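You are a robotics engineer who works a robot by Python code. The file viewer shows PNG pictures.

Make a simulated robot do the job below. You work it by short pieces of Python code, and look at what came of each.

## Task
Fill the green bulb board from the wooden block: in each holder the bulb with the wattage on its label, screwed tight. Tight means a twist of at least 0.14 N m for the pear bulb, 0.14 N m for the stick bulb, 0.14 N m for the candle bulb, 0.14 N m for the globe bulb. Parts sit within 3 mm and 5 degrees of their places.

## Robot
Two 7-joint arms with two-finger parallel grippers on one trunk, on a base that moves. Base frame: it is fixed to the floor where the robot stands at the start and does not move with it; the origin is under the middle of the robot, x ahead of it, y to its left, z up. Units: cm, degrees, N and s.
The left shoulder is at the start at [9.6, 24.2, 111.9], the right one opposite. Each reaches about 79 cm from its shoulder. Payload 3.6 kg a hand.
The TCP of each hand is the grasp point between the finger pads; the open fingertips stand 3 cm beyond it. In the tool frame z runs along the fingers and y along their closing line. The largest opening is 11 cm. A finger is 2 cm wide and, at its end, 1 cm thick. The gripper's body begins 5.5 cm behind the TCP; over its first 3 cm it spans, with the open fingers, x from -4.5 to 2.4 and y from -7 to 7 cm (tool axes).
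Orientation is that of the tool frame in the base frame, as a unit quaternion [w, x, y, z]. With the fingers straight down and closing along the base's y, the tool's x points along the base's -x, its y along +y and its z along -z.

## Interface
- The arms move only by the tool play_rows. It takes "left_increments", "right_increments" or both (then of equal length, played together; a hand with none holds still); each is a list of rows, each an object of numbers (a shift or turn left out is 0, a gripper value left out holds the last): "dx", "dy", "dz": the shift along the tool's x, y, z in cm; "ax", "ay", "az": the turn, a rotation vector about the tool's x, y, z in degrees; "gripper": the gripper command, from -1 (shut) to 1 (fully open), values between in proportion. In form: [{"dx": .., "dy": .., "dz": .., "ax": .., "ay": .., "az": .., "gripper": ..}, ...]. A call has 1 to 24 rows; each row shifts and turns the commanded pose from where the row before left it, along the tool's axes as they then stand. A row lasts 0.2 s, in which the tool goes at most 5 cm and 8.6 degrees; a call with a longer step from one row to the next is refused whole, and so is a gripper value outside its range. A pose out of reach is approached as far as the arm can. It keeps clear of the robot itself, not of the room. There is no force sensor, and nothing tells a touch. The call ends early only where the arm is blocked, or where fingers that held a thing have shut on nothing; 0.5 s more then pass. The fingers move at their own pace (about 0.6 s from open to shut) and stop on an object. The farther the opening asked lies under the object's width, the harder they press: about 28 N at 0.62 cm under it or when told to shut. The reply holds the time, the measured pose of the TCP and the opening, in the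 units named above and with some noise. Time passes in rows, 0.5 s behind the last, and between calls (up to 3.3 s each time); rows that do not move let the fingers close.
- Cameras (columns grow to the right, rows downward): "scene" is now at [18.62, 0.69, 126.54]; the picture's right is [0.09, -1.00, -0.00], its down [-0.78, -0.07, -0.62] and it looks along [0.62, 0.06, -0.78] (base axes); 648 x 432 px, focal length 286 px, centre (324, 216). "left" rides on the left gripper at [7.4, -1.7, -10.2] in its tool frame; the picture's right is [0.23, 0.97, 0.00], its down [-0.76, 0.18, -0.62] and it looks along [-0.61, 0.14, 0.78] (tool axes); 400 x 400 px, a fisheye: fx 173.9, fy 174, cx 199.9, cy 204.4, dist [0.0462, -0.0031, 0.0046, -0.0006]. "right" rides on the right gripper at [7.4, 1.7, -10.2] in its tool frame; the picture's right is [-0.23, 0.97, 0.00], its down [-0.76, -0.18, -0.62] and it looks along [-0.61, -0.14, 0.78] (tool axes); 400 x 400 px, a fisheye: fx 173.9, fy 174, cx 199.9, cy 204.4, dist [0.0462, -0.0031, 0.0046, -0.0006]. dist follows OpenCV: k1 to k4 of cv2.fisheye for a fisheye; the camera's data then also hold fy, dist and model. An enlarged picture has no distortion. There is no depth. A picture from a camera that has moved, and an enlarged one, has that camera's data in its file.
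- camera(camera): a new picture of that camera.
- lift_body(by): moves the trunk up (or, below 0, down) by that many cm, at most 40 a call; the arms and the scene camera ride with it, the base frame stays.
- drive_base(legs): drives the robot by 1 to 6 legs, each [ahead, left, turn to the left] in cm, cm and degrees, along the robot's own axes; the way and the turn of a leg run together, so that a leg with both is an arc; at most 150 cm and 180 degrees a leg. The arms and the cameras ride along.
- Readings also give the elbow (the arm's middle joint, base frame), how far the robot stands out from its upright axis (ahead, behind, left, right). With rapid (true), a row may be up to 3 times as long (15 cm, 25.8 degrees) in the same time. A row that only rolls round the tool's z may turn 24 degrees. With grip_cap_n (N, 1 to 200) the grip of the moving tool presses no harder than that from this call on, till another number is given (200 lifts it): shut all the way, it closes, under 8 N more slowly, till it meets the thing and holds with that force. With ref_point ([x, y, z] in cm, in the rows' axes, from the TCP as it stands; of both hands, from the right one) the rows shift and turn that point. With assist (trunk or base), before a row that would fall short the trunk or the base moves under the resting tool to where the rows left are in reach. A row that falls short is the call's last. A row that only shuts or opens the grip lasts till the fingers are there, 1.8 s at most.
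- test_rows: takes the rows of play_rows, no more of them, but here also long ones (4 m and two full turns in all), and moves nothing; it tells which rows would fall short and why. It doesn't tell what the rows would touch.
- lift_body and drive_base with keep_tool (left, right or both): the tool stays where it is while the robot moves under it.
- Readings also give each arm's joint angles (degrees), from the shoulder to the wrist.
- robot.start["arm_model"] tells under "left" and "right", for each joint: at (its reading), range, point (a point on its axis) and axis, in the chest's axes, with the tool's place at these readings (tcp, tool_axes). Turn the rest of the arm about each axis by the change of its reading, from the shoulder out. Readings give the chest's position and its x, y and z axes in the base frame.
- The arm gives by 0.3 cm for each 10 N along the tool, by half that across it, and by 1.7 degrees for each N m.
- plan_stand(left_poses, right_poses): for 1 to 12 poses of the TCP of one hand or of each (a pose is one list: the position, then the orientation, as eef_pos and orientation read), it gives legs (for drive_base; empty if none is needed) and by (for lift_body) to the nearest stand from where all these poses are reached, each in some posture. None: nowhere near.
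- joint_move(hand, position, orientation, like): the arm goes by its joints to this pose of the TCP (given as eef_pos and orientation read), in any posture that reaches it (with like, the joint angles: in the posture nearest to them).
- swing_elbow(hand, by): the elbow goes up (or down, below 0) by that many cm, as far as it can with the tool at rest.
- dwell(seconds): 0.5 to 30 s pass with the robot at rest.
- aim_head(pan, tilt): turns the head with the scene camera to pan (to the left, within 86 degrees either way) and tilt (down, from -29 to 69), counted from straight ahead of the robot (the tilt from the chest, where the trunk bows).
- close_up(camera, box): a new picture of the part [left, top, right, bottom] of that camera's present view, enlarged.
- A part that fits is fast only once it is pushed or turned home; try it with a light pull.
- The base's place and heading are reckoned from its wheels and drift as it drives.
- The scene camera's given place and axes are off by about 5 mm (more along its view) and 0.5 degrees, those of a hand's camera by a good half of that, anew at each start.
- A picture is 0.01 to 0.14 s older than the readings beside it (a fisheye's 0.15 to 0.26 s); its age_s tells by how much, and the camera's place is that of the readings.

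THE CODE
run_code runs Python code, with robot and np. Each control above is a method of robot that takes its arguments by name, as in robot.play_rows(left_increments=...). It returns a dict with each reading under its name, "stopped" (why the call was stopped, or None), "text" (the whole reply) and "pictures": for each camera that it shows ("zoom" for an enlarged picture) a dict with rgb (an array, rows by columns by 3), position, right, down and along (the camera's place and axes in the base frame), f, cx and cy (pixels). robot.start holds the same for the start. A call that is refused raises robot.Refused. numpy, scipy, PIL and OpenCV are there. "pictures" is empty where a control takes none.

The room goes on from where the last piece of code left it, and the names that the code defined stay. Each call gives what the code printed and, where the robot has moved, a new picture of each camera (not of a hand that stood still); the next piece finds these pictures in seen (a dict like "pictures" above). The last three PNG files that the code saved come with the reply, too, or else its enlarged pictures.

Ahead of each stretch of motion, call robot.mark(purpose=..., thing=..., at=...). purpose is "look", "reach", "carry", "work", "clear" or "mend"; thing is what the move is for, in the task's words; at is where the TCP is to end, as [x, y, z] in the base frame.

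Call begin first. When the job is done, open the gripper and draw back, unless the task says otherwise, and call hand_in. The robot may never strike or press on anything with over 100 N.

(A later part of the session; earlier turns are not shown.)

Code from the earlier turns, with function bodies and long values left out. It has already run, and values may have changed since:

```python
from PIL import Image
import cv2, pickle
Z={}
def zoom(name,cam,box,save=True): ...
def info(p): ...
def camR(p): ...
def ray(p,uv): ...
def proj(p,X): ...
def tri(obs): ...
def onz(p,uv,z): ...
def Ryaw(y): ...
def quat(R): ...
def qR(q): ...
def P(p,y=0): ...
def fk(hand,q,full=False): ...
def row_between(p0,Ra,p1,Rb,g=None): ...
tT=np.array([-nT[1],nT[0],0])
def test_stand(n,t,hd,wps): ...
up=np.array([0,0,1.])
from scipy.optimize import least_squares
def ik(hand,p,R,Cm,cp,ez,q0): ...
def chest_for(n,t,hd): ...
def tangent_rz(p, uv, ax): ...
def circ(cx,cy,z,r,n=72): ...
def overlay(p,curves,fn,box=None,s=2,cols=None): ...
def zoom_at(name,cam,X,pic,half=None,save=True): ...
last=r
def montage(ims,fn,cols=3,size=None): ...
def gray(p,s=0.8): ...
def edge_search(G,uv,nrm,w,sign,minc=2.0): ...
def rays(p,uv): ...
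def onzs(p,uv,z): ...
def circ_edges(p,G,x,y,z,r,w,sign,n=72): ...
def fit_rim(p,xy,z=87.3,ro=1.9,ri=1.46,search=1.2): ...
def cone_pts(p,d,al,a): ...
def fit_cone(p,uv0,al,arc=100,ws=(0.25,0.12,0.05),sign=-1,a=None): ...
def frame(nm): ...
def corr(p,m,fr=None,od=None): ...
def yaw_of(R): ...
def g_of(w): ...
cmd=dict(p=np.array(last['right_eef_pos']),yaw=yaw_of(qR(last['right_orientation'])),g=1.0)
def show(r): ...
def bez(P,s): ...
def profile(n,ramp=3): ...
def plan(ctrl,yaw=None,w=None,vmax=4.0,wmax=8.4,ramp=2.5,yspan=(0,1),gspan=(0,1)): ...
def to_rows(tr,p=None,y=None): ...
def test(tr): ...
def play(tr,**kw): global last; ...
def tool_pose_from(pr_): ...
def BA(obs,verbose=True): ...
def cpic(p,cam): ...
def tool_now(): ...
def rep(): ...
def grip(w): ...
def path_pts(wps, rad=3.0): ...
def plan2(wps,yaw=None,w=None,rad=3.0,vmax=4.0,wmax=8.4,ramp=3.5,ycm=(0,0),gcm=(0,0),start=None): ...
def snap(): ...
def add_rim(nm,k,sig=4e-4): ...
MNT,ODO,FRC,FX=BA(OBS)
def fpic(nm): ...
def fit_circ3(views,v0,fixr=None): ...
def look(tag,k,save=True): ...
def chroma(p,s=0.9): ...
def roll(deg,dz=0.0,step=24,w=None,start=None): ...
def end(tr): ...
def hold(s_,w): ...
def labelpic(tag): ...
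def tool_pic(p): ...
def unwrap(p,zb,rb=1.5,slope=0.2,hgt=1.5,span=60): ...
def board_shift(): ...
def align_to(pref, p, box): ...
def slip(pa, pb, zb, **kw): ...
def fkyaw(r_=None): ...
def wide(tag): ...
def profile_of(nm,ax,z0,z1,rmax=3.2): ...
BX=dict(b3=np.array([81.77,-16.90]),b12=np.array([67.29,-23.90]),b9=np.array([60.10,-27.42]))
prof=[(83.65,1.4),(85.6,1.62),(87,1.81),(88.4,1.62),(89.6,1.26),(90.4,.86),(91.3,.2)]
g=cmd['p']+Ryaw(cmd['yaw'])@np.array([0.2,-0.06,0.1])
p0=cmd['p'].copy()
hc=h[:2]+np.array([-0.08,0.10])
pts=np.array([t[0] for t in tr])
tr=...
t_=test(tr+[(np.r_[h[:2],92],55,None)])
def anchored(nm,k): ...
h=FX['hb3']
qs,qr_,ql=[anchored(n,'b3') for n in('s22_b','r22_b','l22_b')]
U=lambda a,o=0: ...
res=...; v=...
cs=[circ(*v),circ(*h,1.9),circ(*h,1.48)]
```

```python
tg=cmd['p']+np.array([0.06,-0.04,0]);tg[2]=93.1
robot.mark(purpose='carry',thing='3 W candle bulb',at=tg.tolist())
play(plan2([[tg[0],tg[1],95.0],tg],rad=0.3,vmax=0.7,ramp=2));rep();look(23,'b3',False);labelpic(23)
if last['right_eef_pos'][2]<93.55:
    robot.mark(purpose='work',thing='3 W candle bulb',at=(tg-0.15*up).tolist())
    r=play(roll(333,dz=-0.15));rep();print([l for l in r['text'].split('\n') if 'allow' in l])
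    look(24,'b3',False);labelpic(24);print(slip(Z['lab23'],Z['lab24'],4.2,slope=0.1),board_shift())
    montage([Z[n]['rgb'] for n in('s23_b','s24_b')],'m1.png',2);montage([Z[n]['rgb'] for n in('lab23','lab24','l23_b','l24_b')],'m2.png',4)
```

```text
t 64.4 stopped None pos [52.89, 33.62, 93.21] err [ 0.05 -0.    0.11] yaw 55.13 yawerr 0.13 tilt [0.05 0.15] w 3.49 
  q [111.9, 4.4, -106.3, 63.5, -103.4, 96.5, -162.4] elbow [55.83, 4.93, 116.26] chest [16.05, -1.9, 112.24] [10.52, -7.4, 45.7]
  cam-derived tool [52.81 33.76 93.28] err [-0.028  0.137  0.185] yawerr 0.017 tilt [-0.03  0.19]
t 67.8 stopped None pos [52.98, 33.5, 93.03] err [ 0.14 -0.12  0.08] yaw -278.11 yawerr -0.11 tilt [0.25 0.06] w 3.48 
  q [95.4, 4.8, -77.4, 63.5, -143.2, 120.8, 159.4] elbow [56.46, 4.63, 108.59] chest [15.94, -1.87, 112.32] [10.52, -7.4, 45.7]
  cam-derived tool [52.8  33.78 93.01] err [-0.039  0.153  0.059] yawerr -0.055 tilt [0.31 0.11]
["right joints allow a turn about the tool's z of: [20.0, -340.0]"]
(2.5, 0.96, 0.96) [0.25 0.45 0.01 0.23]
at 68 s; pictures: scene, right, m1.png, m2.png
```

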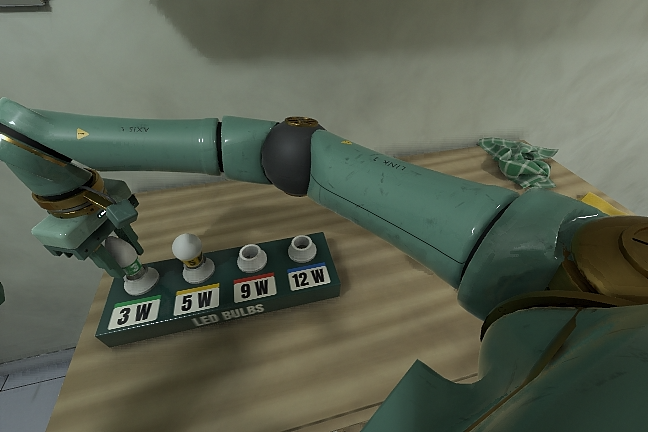

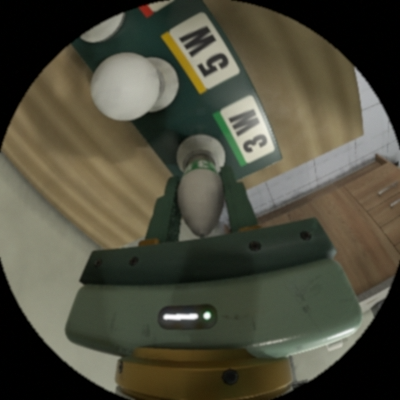

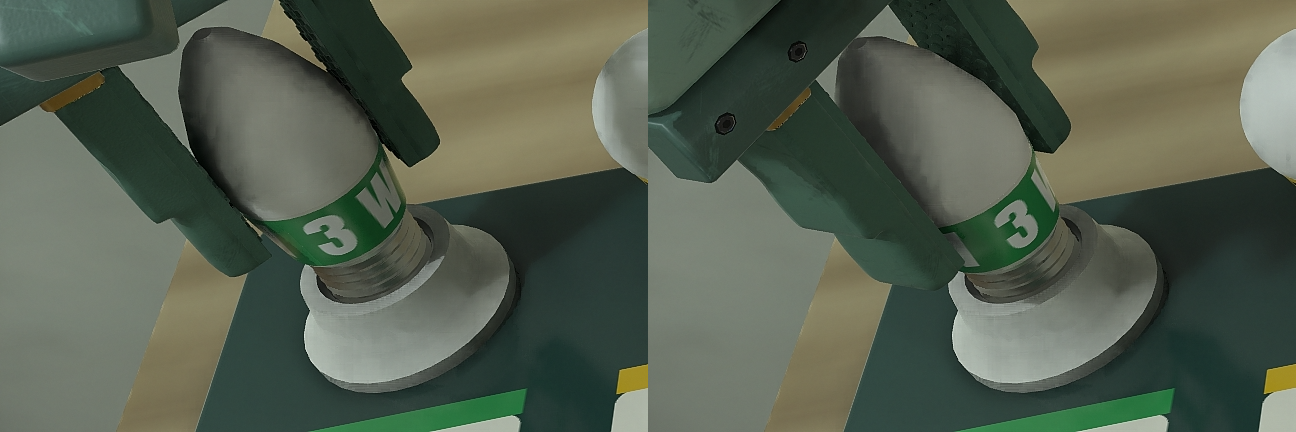

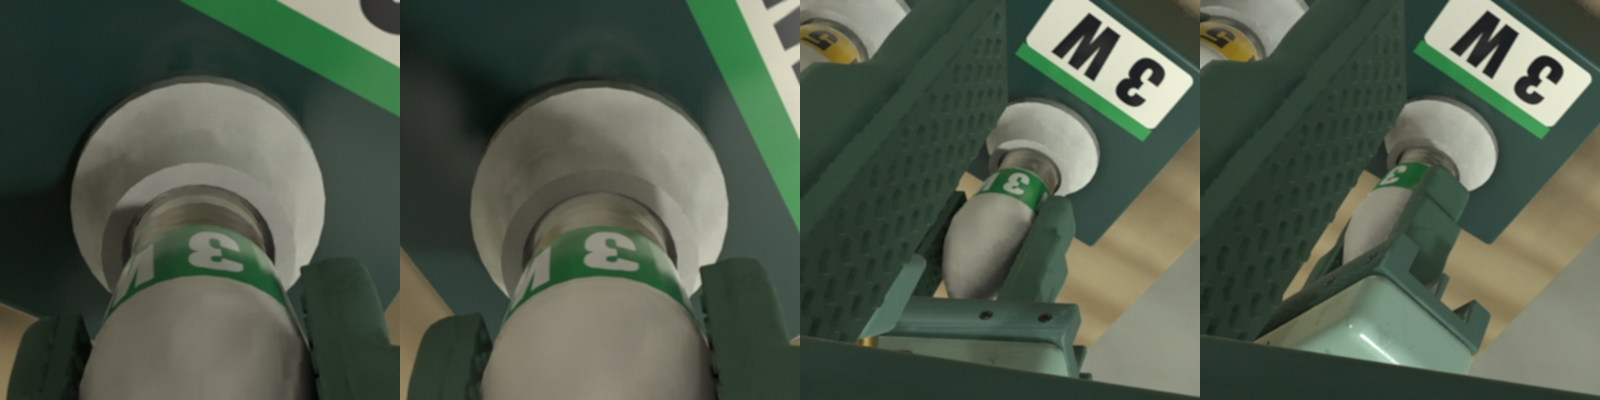

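```python
h=FX['hb3']
for n,uv in(('s23_b',(201.5,31)),('s24_b',(208.5,40.5))):
    q=anchored(n,'b3');print(tangent_rz(q,uv,h))
ims=[]
for n,z in(('s23_b',96.8),('s24_b',96.47)):
    q=anchored(n,'b3');ims.append(overlay(q,[circ(h[0],h[1],z,.2),circ(h[0],h[1],z-7.65,1.46),circ(*h,1.9)],None,box=(160,0,470,330),s=2.5))
montage(ims,'m1.png',2)
```

```text
s23_b rim off [-0.046 -0.026] [1.895 1.492] 39 44
(np.float64(-0.019899873876046033), np.float64(96.90281075705546))
s24_b rim off [-0.159 -0.181] [1.928 1.482] 15 21
(np.float64(0.0002538482795601089), np.float64(96.72445212708442))
s23_b rim off [-0.046 -0.026] [1.895 1.492] 39 44
s24_b rim off [-0.159 -0.181] [1.928 1.482] 15 21
at 68 s; pictures: m1.png
```

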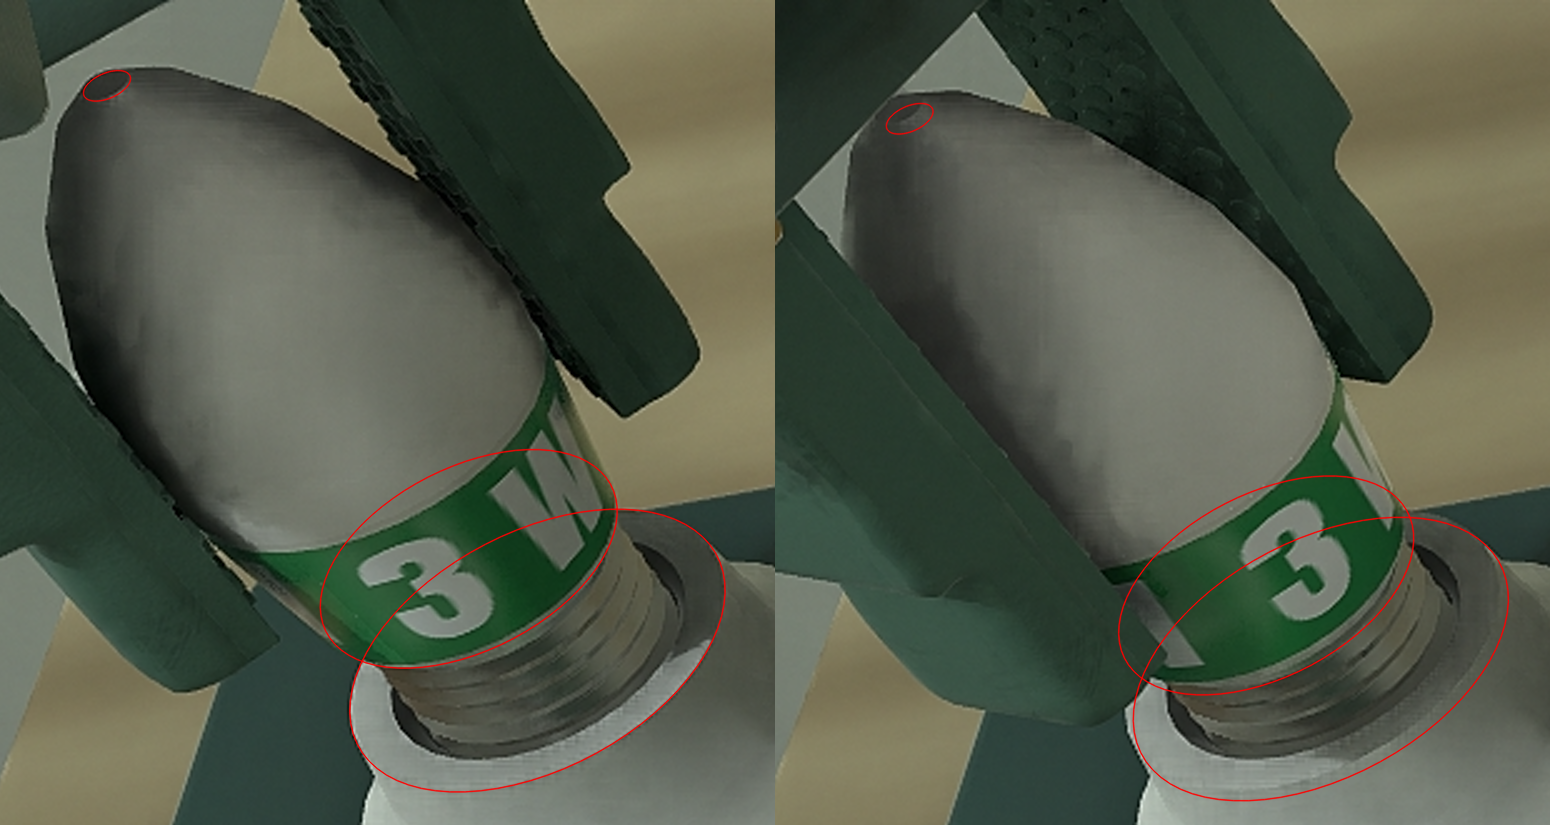

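```python
PITCH=0.363/360
def regrip(to_yaw,w_open,cap):
    tr=grip(w_open);tr+=roll(cmd['yaw']-to_yaw,start=end(tr));tr+=hold(end(tr),0)
    play(tr,grip_cap_n=cap)
def final_roll(deg,free):
    # quick at first, slow over the last 45 degrees; the hand sinks only while the bulb runs
    slow=[16,11,8,6,4];rest=deg-sum(slow);n=int(np.ceil(rest/24+0.5));st_=[rest/(n-.5)*.5]+[rest/(n-.5)]*(n-1)+slow
    return [(cmd['p']-min(a,free)*PITCH*up,cmd['yaw']-a,None) for a in np.cumsum(st_)]
TAG=[100]
def stroke(k,to_yaw,deg,w_open,cap,zb,slope,free=None):
    regrip(to_yaw,w_open,cap);TAG[0]+=2;t=TAG[0];a=labelpic(t)
    play(roll(deg,dz=-deg*PITCH) if free is None else final_roll(deg,free));rep();b_=labelpic(t+1);look(t+1,k,False)
    s_=slip(a,b_,zb,slope=slope);print('slip',s_,'fkyaw',fkyaw(),'board',board_shift())
    return s_,[a['rgb'],b_['rgb']],Z['s%d_b'%(t+1)]['rgb']
robot.mark(purpose='work',thing='3 W candle bulb',at=(cmd['p']-0.75*up).tolist())
L=[];S_=[]
for deg,free in((262,None),(262,None),(250,223)):
    s_,l_,sc_=stroke('b3',50,deg,5.0,13,4.2,0.1,free);L+=l_;S_.append(sc_)
    if abs(s_[0])>6 or s_[1]<0.6 or fkyaw()>0.35:break
montage(L,'m1.png',2);montage(S_,'m2.png',2)
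```

```text
t 72.8 stopped None pos [52.7, 33.58, 93.12] err [-0.14 -0.04  0.17] yaw 50.16 yawerr 0.16 tilt [-0.26  0.01] w 3.46 
  q [111.7, 4.4, -106.6, 63.6, -103.2, 96.2, -157.3] elbow [56.03, 4.77, 116.29] chest [15.96, -1.79, 112.18] [10.52, -7.41, 45.7]
t 75.7 stopped None pos [53.08, 33.55, 92.89] err [ 0.24 -0.07  0.2 ] yaw -212.05 yawerr -0.05 tilt [-0.11  0.03] w 3.45 
  q [100.3, 5.7, -86.7, 63.5, -129.8, 112.3, 98.6] elbow [56.59, 4.83, 111.05] chest [15.93, -1.78, 112.33] [10.52, -7.41, 45.7]
  cam-derived tool [52.89 33.7  92.88] err [0.055 0.08  0.19 ] yawerr -0.184 tilt [-0.01 -0.06]
slip (0.0, 0.9, 0.9) fkyaw -0.09 board [0.36 0.37 0.   0.21]
t 80.3 stopped None pos [52.81, 33.43, 92.94] err [-0.03 -0.19  0.25] yaw 50.05 yawerr 0.05 tilt [-0.1  -0.05] w 3.58 
  q [111.7, 4.3, -106.8, 63.7, -103.2, 96.1, -156.9] elbow [56.07, 5.1, 116.0] chest [15.91, -1.9, 112.22] [10.52, -7.41, 45.7]
t 83.1 stopped None pos [52.94, 33.48, 92.55] err [ 0.1  -0.14  0.13] yaw -212.27 yawerr -0.27 tilt [ 0.22 -0.06] w 3.58 
  q [100.0, 5.6, -86.6, 63.4, -130.3, 112.3, 99.0] elbow [56.57, 5.04, 110.79] chest [16.08, -1.95, 112.28] [10.52, -7.41, 45.7]
  cam-derived tool [52.87 33.56 92.78] err [ 0.032 -0.058  0.362] yawerr -0.395 tilt [0.2  0.02]
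slip (-0.5, 0.89, 0.89) fkyaw -0.53 board [ 0.01  0.45 -0.14  0.26]
t 87.6 stopped None pos [52.88, 33.44, 92.56] err [ 0.04 -0.18  0.14] yaw 50.21 yawerr 0.21 tilt [0. 0.] w 3.59 
  q [111.9, 4.1, -107.9, 63.7, -102.2, 94.8, -156.8] elbow [56.15, 5.03, 116.44] chest [16.07, -1.93, 112.24] [10.52, -7.41, 45.7]
t 90.8 stopped None pos [52.86, 33.61, 92.53] err [ 0.02 -0.01  0.33] yaw -199.23 yawerr 0.77 tilt [ 0.11 -0.02] w 3.58 
  q [101.2, 5.6, -89.1, 63.4, -126.7, 109.9, 87.2] elbow [56.49, 4.8, 111.39] chest [15.98, -1.81, 112.33] [10.52, -7.4, 45.7]
  cam-derived tool [52.66 33.6  92.52] err [-0.183 -0.023  0.324] yawerr 0.726 tilt [-0.16  0.05]
slip (22.5, 0.42, -0.0) fkyaw 0.63 board [0.42 0.16 0.08 0.14]
at 91 s; pictures: scene, right, m1.png, m2.png
```

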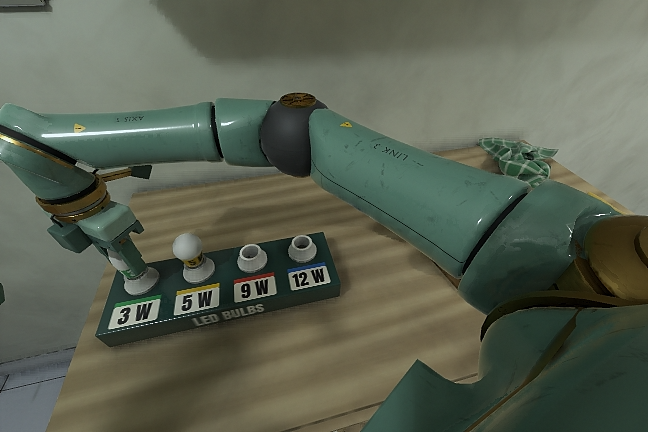

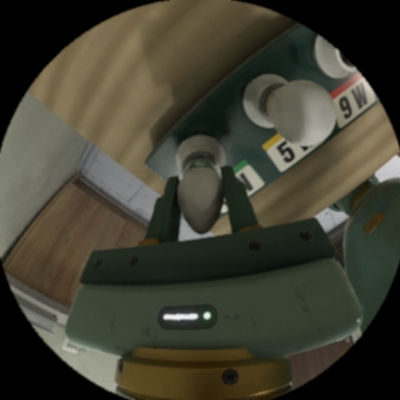

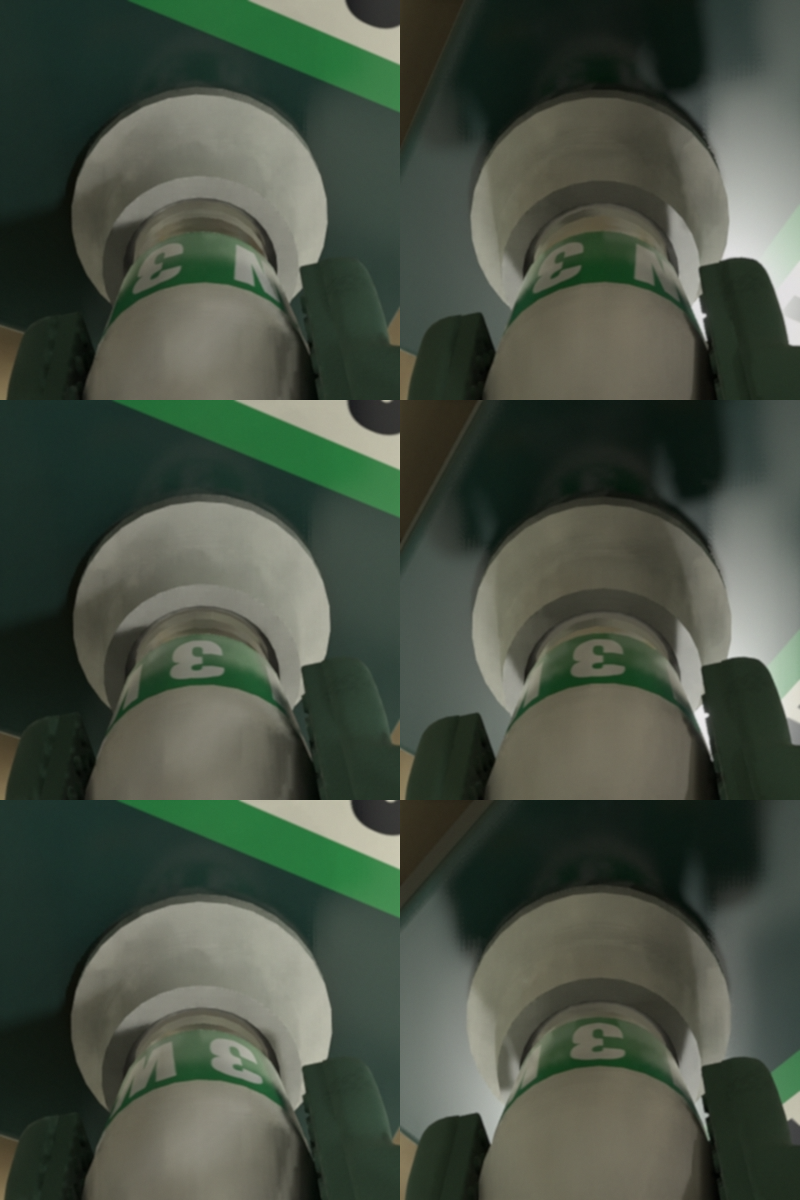

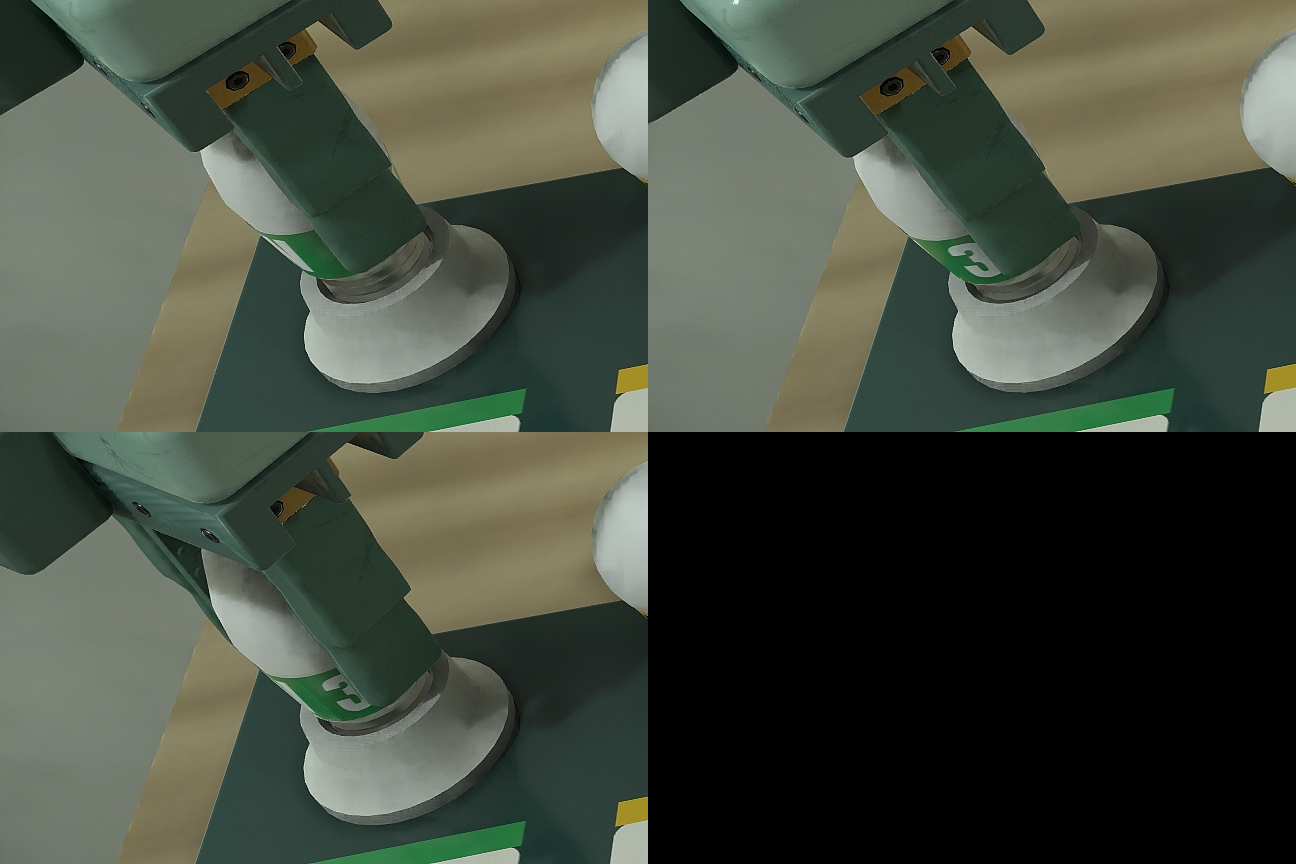

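```python
p0=cmd['p'].copy();g=np.r_[BX['b9'],89.0]
robot.mark(purpose='clear',thing='3 W candle bulb',at=p0.tolist())
play(grip(5.6));rep();print(fkyaw())
tr=plan2([[p0[0],p0[1],101.3],[g[0],g[1],100],g],yaw=-116,w=7.6,rad=[2.2,3],ycm=(3,10),gcm=(10,20),ramp=4)
t_=test(tr);print(len(tr),np.array([t[0] for t in tr]).round(1).tolist(),t_)
if len(tr)>24:
    tr=plan2([[p0[0],p0[1],101.3],[g[0],g[1],100],g],yaw=-116,w=7.6,rad=[2.2,3],ycm=(3,10),gcm=(10,20),ramp=4,vmax=4.4);print(len(tr))
if t_=='every row is in reach':
    robot.mark(purpose='reach',thing='9 W pear bulb',at=g.tolist())
    play(tr);rep()
    P30=snap();zoom_at('s30_b','scene',g,P30['scene'],save=False);zoom('r30_b','right',[140,135,260,255],False)
    q=tool_pic(Z['r30_b']);cc=np.array([0,0,0.87]);dist=np.linalg.norm(cc-q['position'])
    c_,al_,n_,m_=fit_cone(q,proj(q,cc)[0],np.arcsin(2.71/dist),arc=180,ws=(0.15,0.08,0.04),sign=0);d=ray(q,c_)[1]
    print(n_,m_,'by size',q['position']+d*2.71/np.sin(al_),'by height',onz(q,c_,last['right_eef_pos'][2]-88.13))
    im=overlay(q,[],None);cv2.polylines(im,[np.round(cone_pts(q,d,al_,np.linspace(0,6.28,90))*2).astype(np.int32)],True,(255,0,0),1);Image.fromarray(im).save('m1.png')
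    overlay('s30_b',[],'m2.png');zoom_at('s30_g','scene',FX['hb3']+3.5*up-4*tT,P30['scene'],half=75)
```

```text
t 91.4 stopped None pos [52.87, 33.57, 92.58] err [ 0.03 -0.05  0.38] yaw -199.81 yawerr 0.19 tilt [-0.13 -0.09] w 5.57 
  q [101.2, 5.5, -89.0, 63.3, -126.7, 110.0, 87.5] elbow [56.49, 4.8, 111.39] chest [15.98, -1.84, 112.33] [10.52, -7.41, 45.7]
  cam-derived tool [52.66 33.77 92.49] err [-0.174  0.144  0.293] yawerr 0.181 tilt [-0.22  0.08]
0.26
24 [[52.8, 33.6, 92.7], [52.8, 33.6, 94.2], [52.8, 33.6, 96.6], [52.9, 33.4, 100.0], [53.3, 29.8, 101.2], [53.8, 25.8, 101.1], [54.2, 21.9, 101.1], [54.7, 18.0, 101.0], [55.2, 14.1, 100.9], [55.6, 10.2, 100.8], [56.1, 6.2, 100.7], [56.6, 2.3, 100.6], [57.0, -1.6, 100.6], [57.5, -5.5, 100.5], [58.0, -9.4, 100.4], [58.4, -13.3, 100.3], [58.9, -17.3, 100.2], [59.4, -21.2, 100.1], [59.8, -25.1, 99.6], [60.1, -27.4, 96.9], [60.1, -27.4, 93.4], [60.1, -27.4, 91.0], [60.1, -27.4, 89.5], [60.1, -27.4, 89.0]] every row is in reach
t 96.5 stopped None pos [60.27, -27.44, 89.34] err [ 0.17 -0.02  0.34] yaw -115.89 yawerr 0.11 tilt [-0.06  0.1 ] w 7.46 
  q [115.0, 132.1, -103.4, 136.5, -136.5, 114.7, -51.4] elbow [40.13, -47.9, 106.98] chest [15.98, -1.84, 112.22] [10.52, -7.4, 45.7]
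  cam-derived tool [ 60.04 -27.45  89.42] err [-0.059 -0.026  0.423] yawerr 0.05 tilt [-0.11 -0.04]
45 0.00318533761055173 by size [0.03  0.143 1.567] by height [0.264 0.188 1.21 ]
at 97 s; pictures: scene, right, m1.png, m2.png, s30_g.png
```

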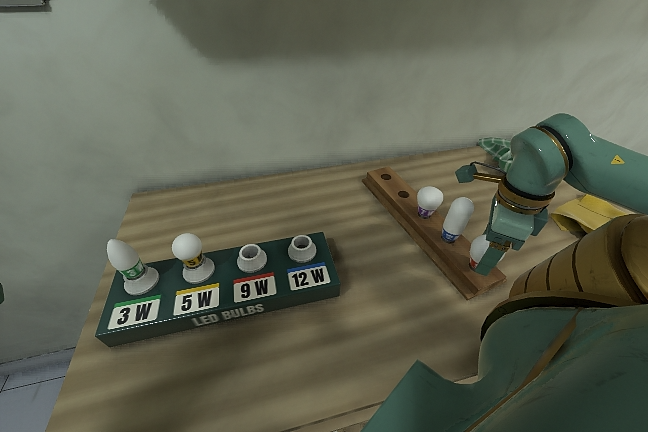

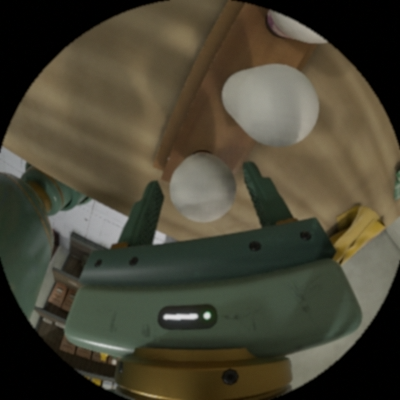

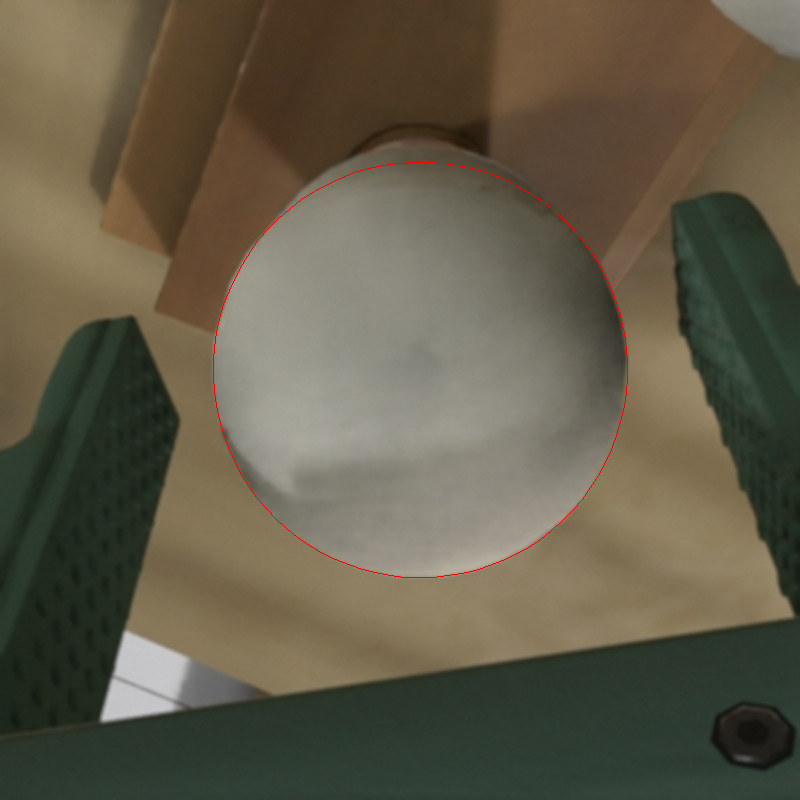

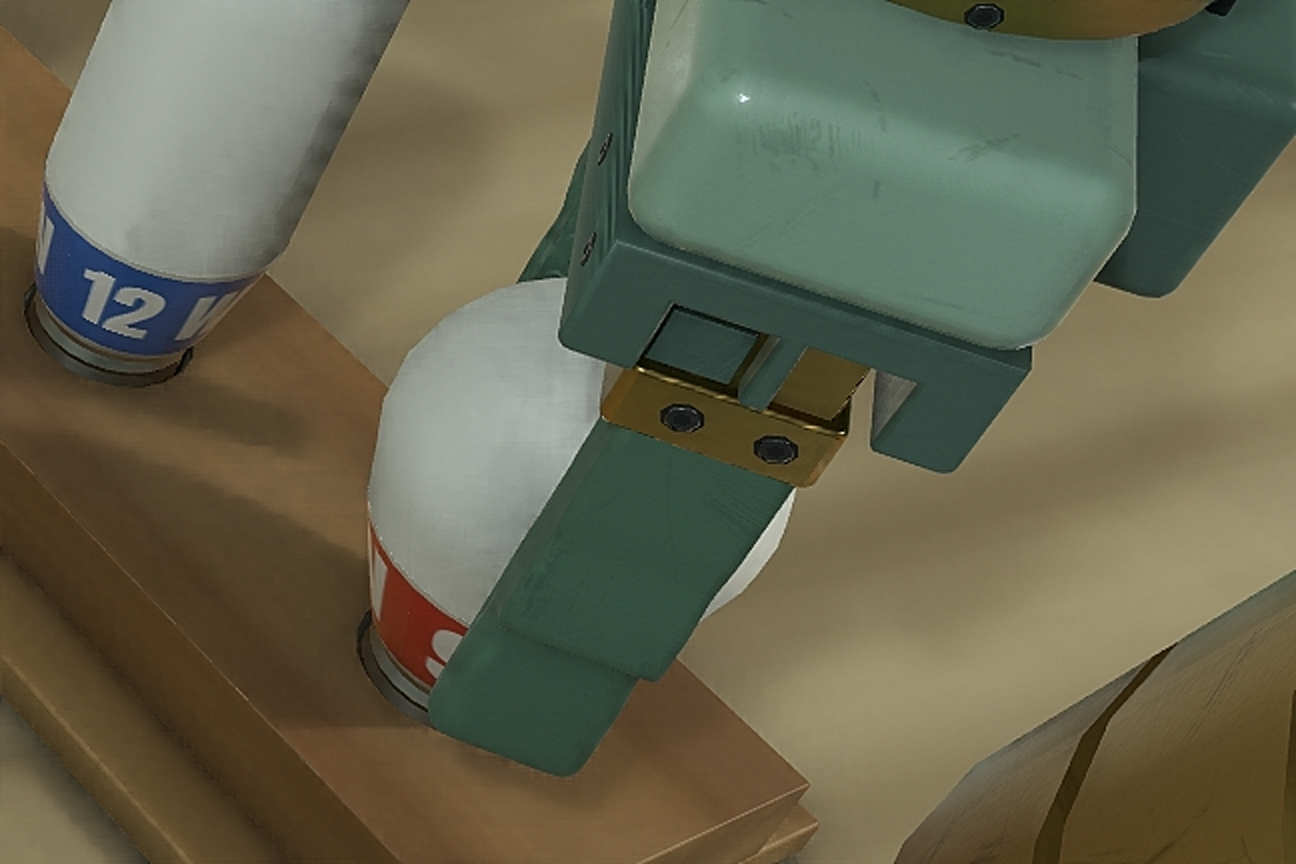

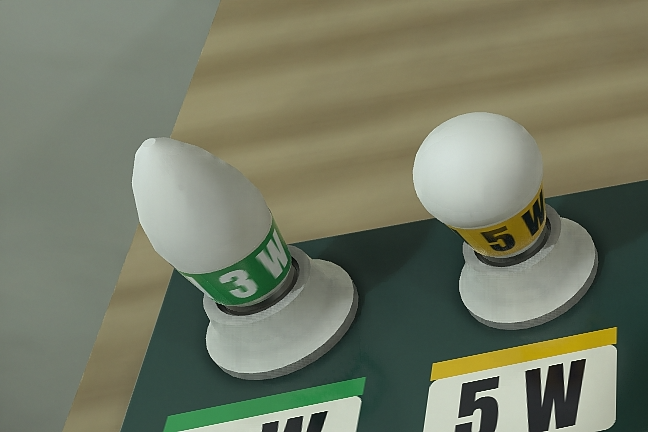

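```python
cmd['p']=cmd['p']+np.array([0.03,-0.02,0.36]);cmd['yaw']+=0.1   # book-keeping only
g=cmd['p']+Ryaw(cmd['yaw'])@np.array([0.06,0.14,0.25])
robot.mark(purpose='reach',thing='9 W pear bulb',at=g.tolist())
play([(g,cmd['yaw'],g_of(6.4)),(g,cmd['yaw'],-1.0)],grip_cap_n=10);pt,_,_=rep()
zg9=(pt[2]+last['right_eef_pos'][2])/2
def ball_in_tool(nm,r_,zc):
    zoom(nm,'right',[140,135,260,255],False);q=tool_pic(Z[nm]);cc=np.array([0,0,zc]);dist=np.linalg.norm(cc-q['position'])
    c_,al_,n_,m_=fit_cone(q,proj(q,cc)[0],np.arcsin(r_/dist),arc=180,ws=(0.15,0.08,0.04),sign=0);d=ray(q,c_)[1]
    print(n_,round(m_,4),'by size',q['position']+d*r_/np.sin(al_),'by height',onz(q,c_,zc))
ball_in_tool('r31_b',2.71,zg9-88.13)
assert 5.0<last['right_grip_width']<5.6
h=FX['hb9'];p0=cmd['p'].copy();hc=h[:2]+np.array([-0.03,0.05])
for yw in (25,15,5):
    tr=plan2([p0+6*up,[hc[0],hc[1],99.5],[hc[0],hc[1],zg9+5.5+2.0]],yaw=yw,rad=[3,2.2],ycm=(3.0,0.3),wmax=8.55)
    t_=test(tr+[(np.r_[h[:2],93.3],yw,None)]);print(yw,len(tr),t_)
    if t_=='every row is in reach' and len(tr)<=24:break
print(np.array([np.r_[t[0],t[1]] for t in tr]).round(1).tolist())
if t_=='every row is in reach':
    robot.mark(purpose='carry',thing='9 W pear bulb',at=[float(hc[0]),float(hc[1]),float(zg9+5.4)])
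    r=play(tr);rep();print([l for l in r['text'].split('\n') if 'allow' in l])
    P32=look(32,'b9');ball_in_tool('r32_c',2.71,zg9-88.13)
```

```text
t 98.7 stopped None pos [60.4, -27.47, 89.18] err [ 0.12 -0.02  0.07] yaw -115.89 yawerr 0.01 tilt [-0.04 -0.16] w 5.26 
  q [114.9, 131.8, -104.0, 136.2, -136.6, 113.9, -50.9] elbow [39.64, -48.13, 107.25] chest [15.99, -1.84, 112.21] [10.52, -7.4, 45.7]
  cam-derived tool [ 60.31 -27.46  89.19] err [ 0.027 -0.013  0.084] yawerr -0.035 tilt [-0.08 -0.17]
46 0.0044 by size [ 0.001 -0.001  0.946] by height [-0.076 -0.017  1.057]
25 22 every row is in reach
[[60.3, -27.4, 89.5, -115.9], [60.3, -27.4, 90.6, -115.9], [60.3, -27.4, 92.5, -114.6], [60.2, -25.9, 94.6, -106.5], [60.1, -23.4, 95.4, -98.4], [59.9, -20.7, 95.8, -90.2], [59.8, -18.1, 96.1, -82.1], [59.7, -15.5, 96.3, -74.0], [59.6, -12.8, 96.6, -65.8], [59.4, -10.2, 96.9, -57.7], [59.3, -7.6, 97.1, -49.6], [59.2, -4.9, 97.4, -41.5], [59.0, -2.3, 97.7, -33.3], [58.9, 0.4, 98.0, -25.2], [58.8, 3.0, 98.2, -17.1], [58.6, 5.6, 98.5, -8.9], [58.5, 8.3, 98.8, -0.8], [58.4, 10.9, 99.0, 7.3], [58.2, 13.6, 99.0, 15.5], [58.2, 15.2, 98.2, 21.3], [58.2, 15.4, 97.1, 24.8], [58.2, 15.4, 96.7, 25.0]]
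t 103.4 stopped None pos [58.18, 15.48, 96.52] err [ 0.03  0.07 -0.17] yaw 25.18 yawerr 0.18 tilt [-0.2  -0.16] w 5.26 
  q [111.8, 41.5, -95.7, 106.4, -117.0, 107.7, -129.6] elbow [65.28, -12.69, 115.86] chest [16.05, -1.8, 112.3] [10.52, -7.4, 45.7]
  cam-derived tool [58.11 15.56 96.49] err [-0.046  0.155 -0.195] yawerr 0.163 tilt [-0.09 -0.25]
["right joints allow a turn about the tool's z of: [330.0, -40.0]"]
38 0.0063 by size [0.056 0.012 0.954] by height [-0.015 -0.003  1.057]
at 103 s; pictures: scene, right, m1.png, m2.png
```

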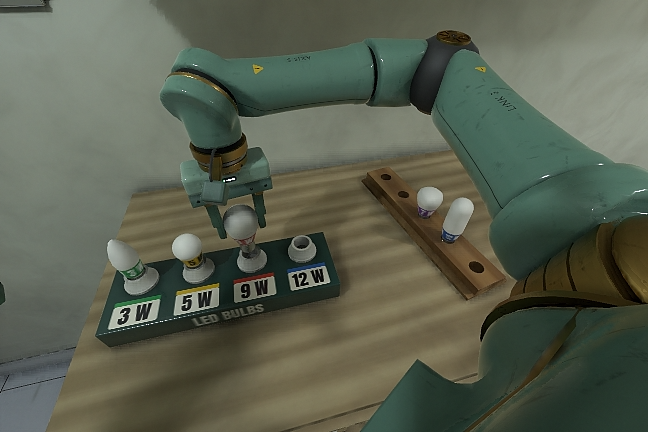

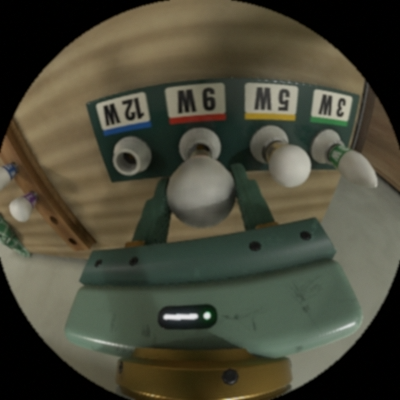

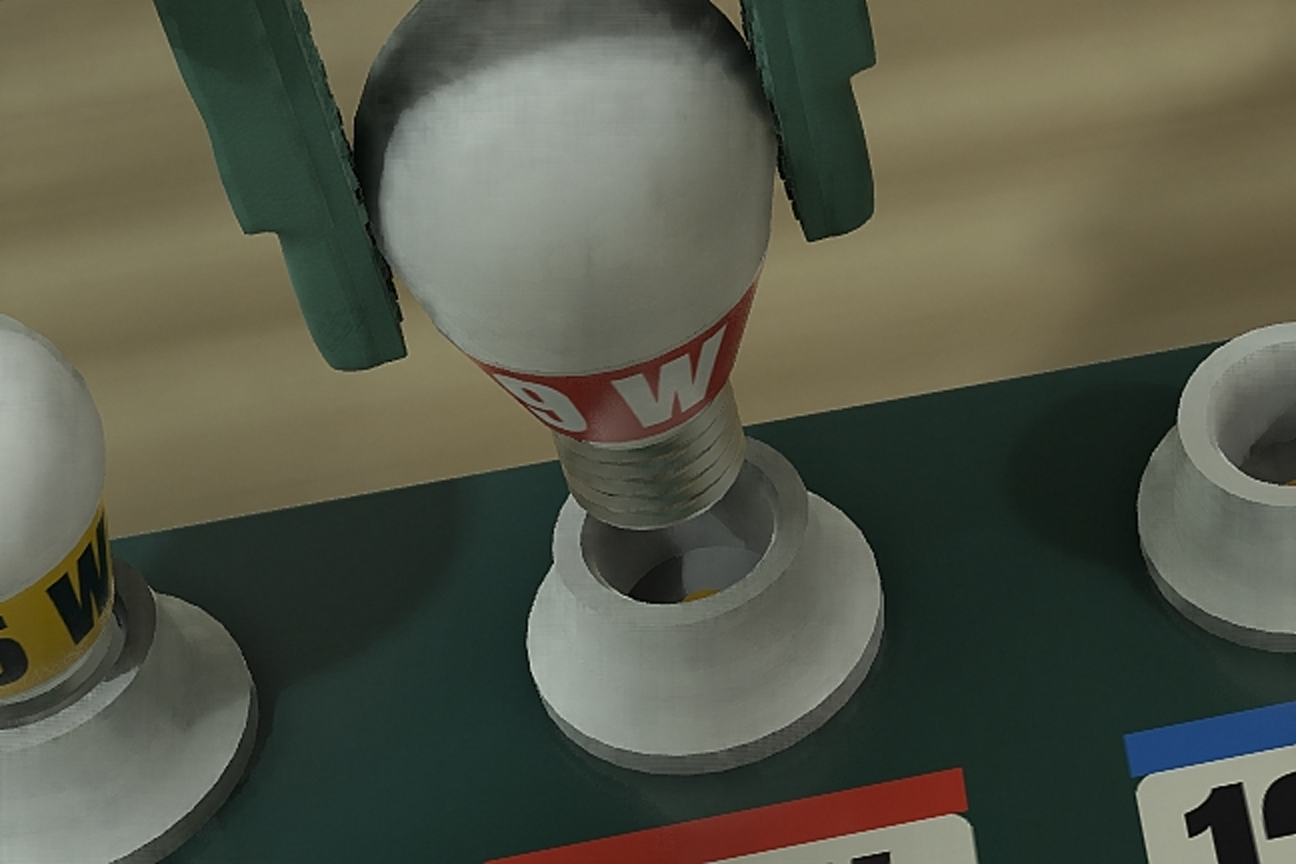

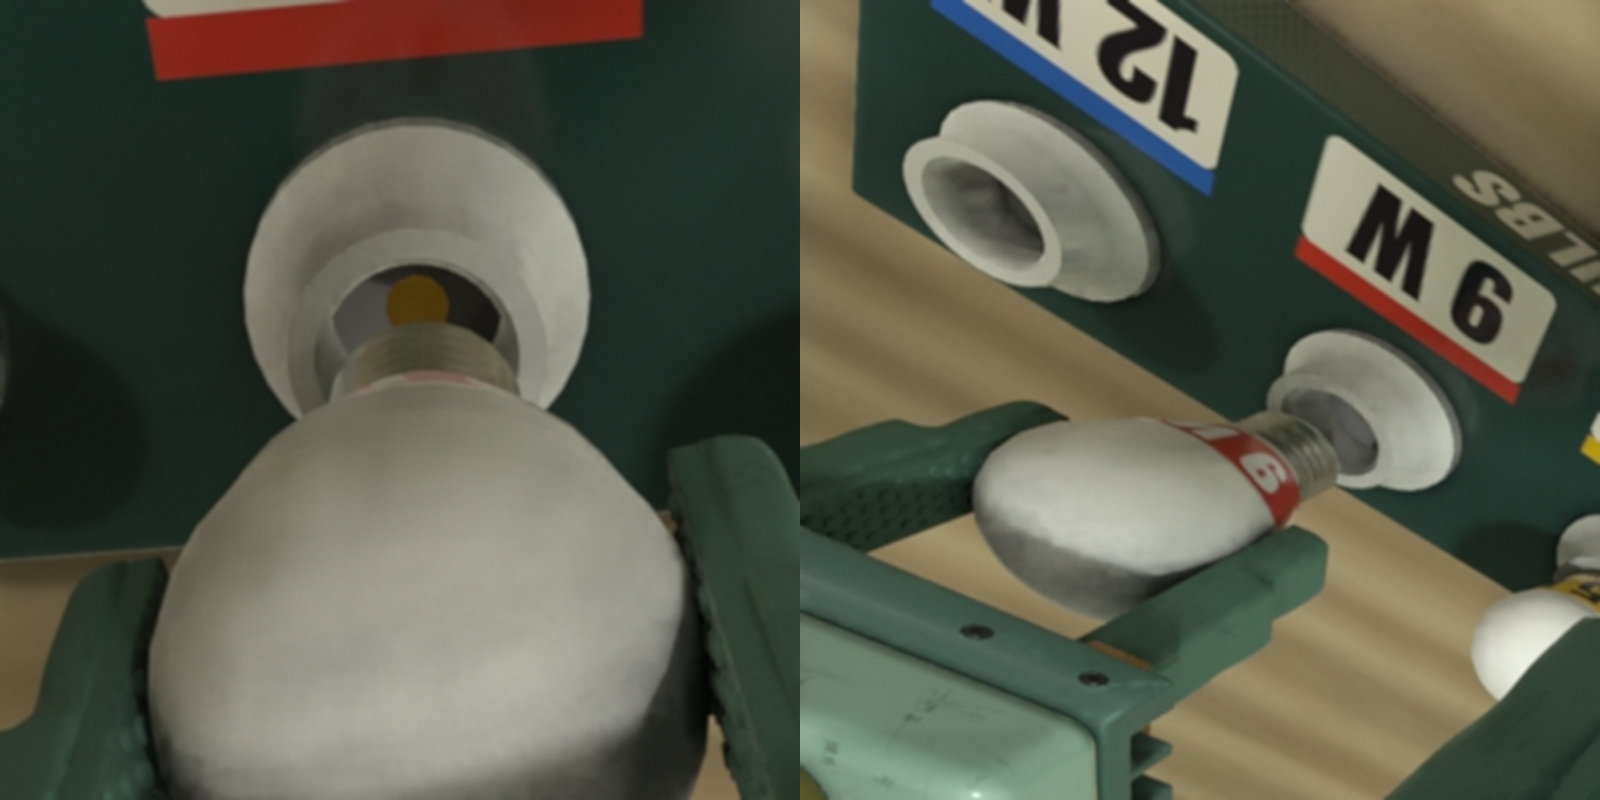

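```python
def anchor_pts(nm,k,inner,outer,o=0):
    q=cpic(Z[nm],nm[0]);h=FX['h'+k];Xi=onzs(q,U(inner,o),h[2])[:,:2];Xo=onzs(q,U(outer,o),h[2])[:,:2]
    s=least_squares(lambda v:np.r_[np.linalg.norm(Xo-v,axis=1)-1.9,np.linalg.norm(Xi-v,axis=1)-1.475],h[:2])
    print(nm,'rim off',(s.x-h[:2]).round(3),s.fun.round(2));q['position']=q['position']-np.r_[s.x-h[:2],0];return q
h=FX['hb9'];qs=anchored('s32_b','b9');qr_=anchored('r32_b','b9');ql=anchored('l32_b','b12')
us=U([(572,494),(595,517),(630,529),(665,527),(700,513),(728,490),(745,460)]);ur=U([(345,360),(365,339),(395,325),(425,322),(455,327),(485,341),(505,361)])
v,res=fit_circ3([(qs,us),(qr_,ur)],np.r_[h[:2],88.8,1.3],fixr=1.28);print('cap',v,v[:3]-h,res.round(3))
for q,u_ in((qs,us),(qr_,ur),(ql,U([(1268,412),(1290,415),(1312,427),(1330,445),(1338,468)],800))):
    for z in(88.7,88.8,88.9,89.0):
        X=onzs(q,u_,z)[:,:2];print(z,(least_squares(lambda v:np.linalg.norm(X-v,axis=1)-1.28,h[:2]).x-h[:2]).round(2),end='; ')
    print()
cs=[circ(*v),circ(*h,1.9),circ(*h,1.48)]
overlay(qs,cs,'m1.png');montage([overlay(q,cs,None) for q in(qr_,ql)],'m2.png',2)
```

```text
s32_b rim off [-0.018 -0.002] [1.896 1.488] 40 45
r32_b rim off [-0.015  0.07 ] [1.951 1.467] 18 34
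l32_b rim off [ 0.001 -0.003] [1.909 1.472] 67 64
cap [58.201 15.459 88.917  1.281] [0.02  0.103 1.454] [ 0.007 -0.011  0.008  0.011 -0.007 -0.011  0.016  0.006  0.012 -0.001 -0.018 -0.019  0.005  0.019  0.003]
88.7 [0.19 0.18]; 88.8 [0.11 0.14]; 88.9 [0.03 0.11]; 89.0 [-0.05  0.07]; 
88.7 [0.1  0.12]; 88.8 [0.06 0.11]; 88.9 [0.03 0.11]; 89.0 [-0.01  0.1 ]; 
88.7 [ 0.52 -0.01]; 88.8 [0.43 0.01]; 88.9 [0.35 0.04]; 89.0 [0.26 0.06];
at 103 s; pictures: m1.png, m2.png
```

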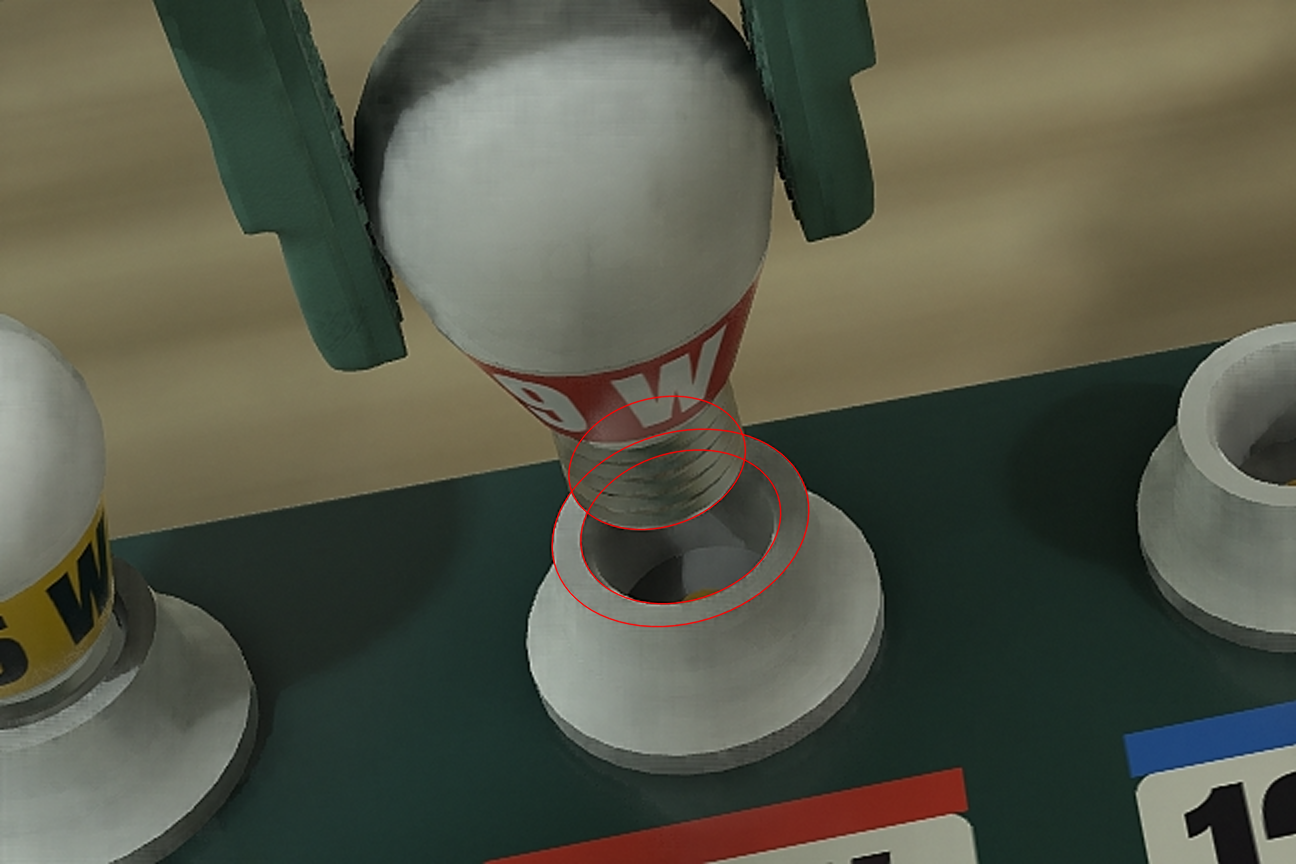

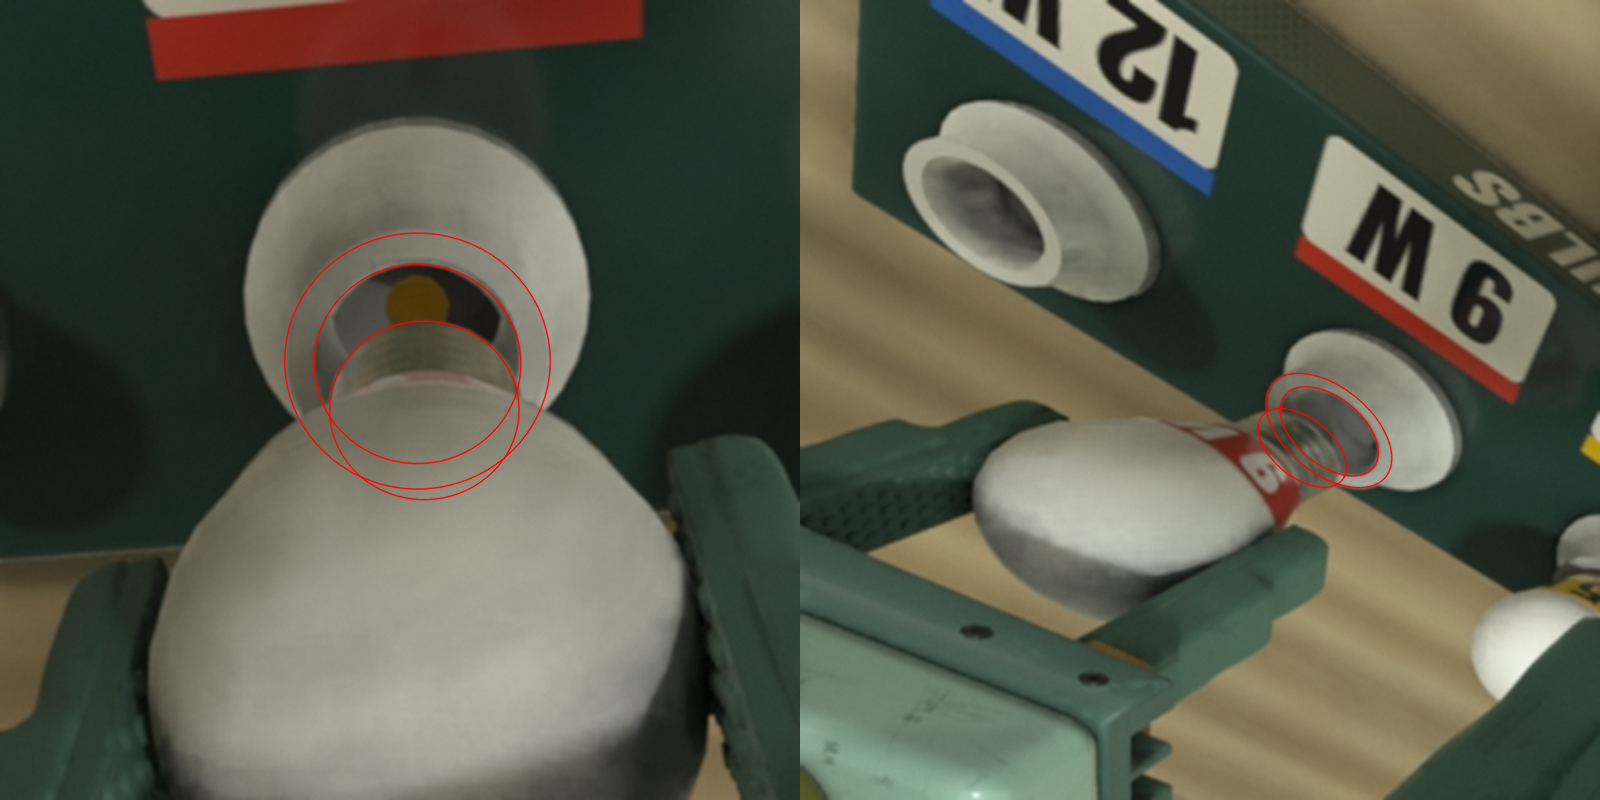

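```python
tg=cmd['p']+np.array([-0.02,-0.11,-2.06])
robot.mark(purpose='carry',thing='9 W pear bulb',at=tg.tolist())
play(plan2([[tg[0],tg[1],cmd['p'][2]-0.5],tg],rad=0.25,vmax=0.7,ramp=2));rep();look(33,'b9',False);labelpic(33)
if last['right_eef_pos'][2]<94.85:
    robot.mark(purpose='work',thing='9 W pear bulb',at=(tg-0.15*up).tolist())
    r=play(roll(311,dz=-0.15));rep();print([l for l in r['text'].split('\n') if 'allow' in l])
    look(34,'b9',False);labelpic(34);print(board_shift())
    h=FX['hb9']
    montage([overlay(cpic(Z[n],'s'),[circ(h[0],h[1],z,1.5),circ(*h,1.9)],None,box=(170,0,470,400),s=2.5) for n,z in(('s33_b',89.22),('s34_b',88.91))],'m1.png',2);montage([Z[n]['rgb'] for n in('lab33','lab34','l33_b','l34_b')],'m2.png',4)
```

```text
t 104.7 stopped None pos [58.17, 15.24, 94.6] err [ 0.04 -0.06 -0.03] yaw 25.07 yawerr 0.07 tilt [-0.2  -0.16] w 5.26 
  q [109.5, 42.0, -96.3, 107.0, -118.3, 105.5, -128.3] elbow [65.39, -12.65, 114.73] chest [16.05, -1.76, 112.29] [10.52, -7.4, 45.7]
  cam-derived tool [58.38 15.36 94.56] err [ 0.244  0.065 -0.065] yawerr 0.152 tilt [-0.04 -0.13]
t 107.9 stopped None pos [58.41, 15.39, 94.29] err [ 0.28  0.09 -0.19] yaw -286.17 yawerr -0.17 tilt [0. 0.] w 5.28 
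  q [84.9, 38.9, -65.0, 107.2, -150.5, 136.4, 164.4] elbow [64.4, -11.66, 105.54] chest [16.06, -1.84, 112.38] [10.52, -7.4, 45.7]
  cam-derived tool [58.14 15.47 94.4 ] err [ 0.009  0.173 -0.08 ] yawerr -0.247 tilt [0.14 0.15]
["right joints allow a turn about the tool's z of: [10.0, -360.0]"]
[0.21 0.42 0.01 0.22]
at 108 s; pictures: scene, right, m1.png, m2.png
```

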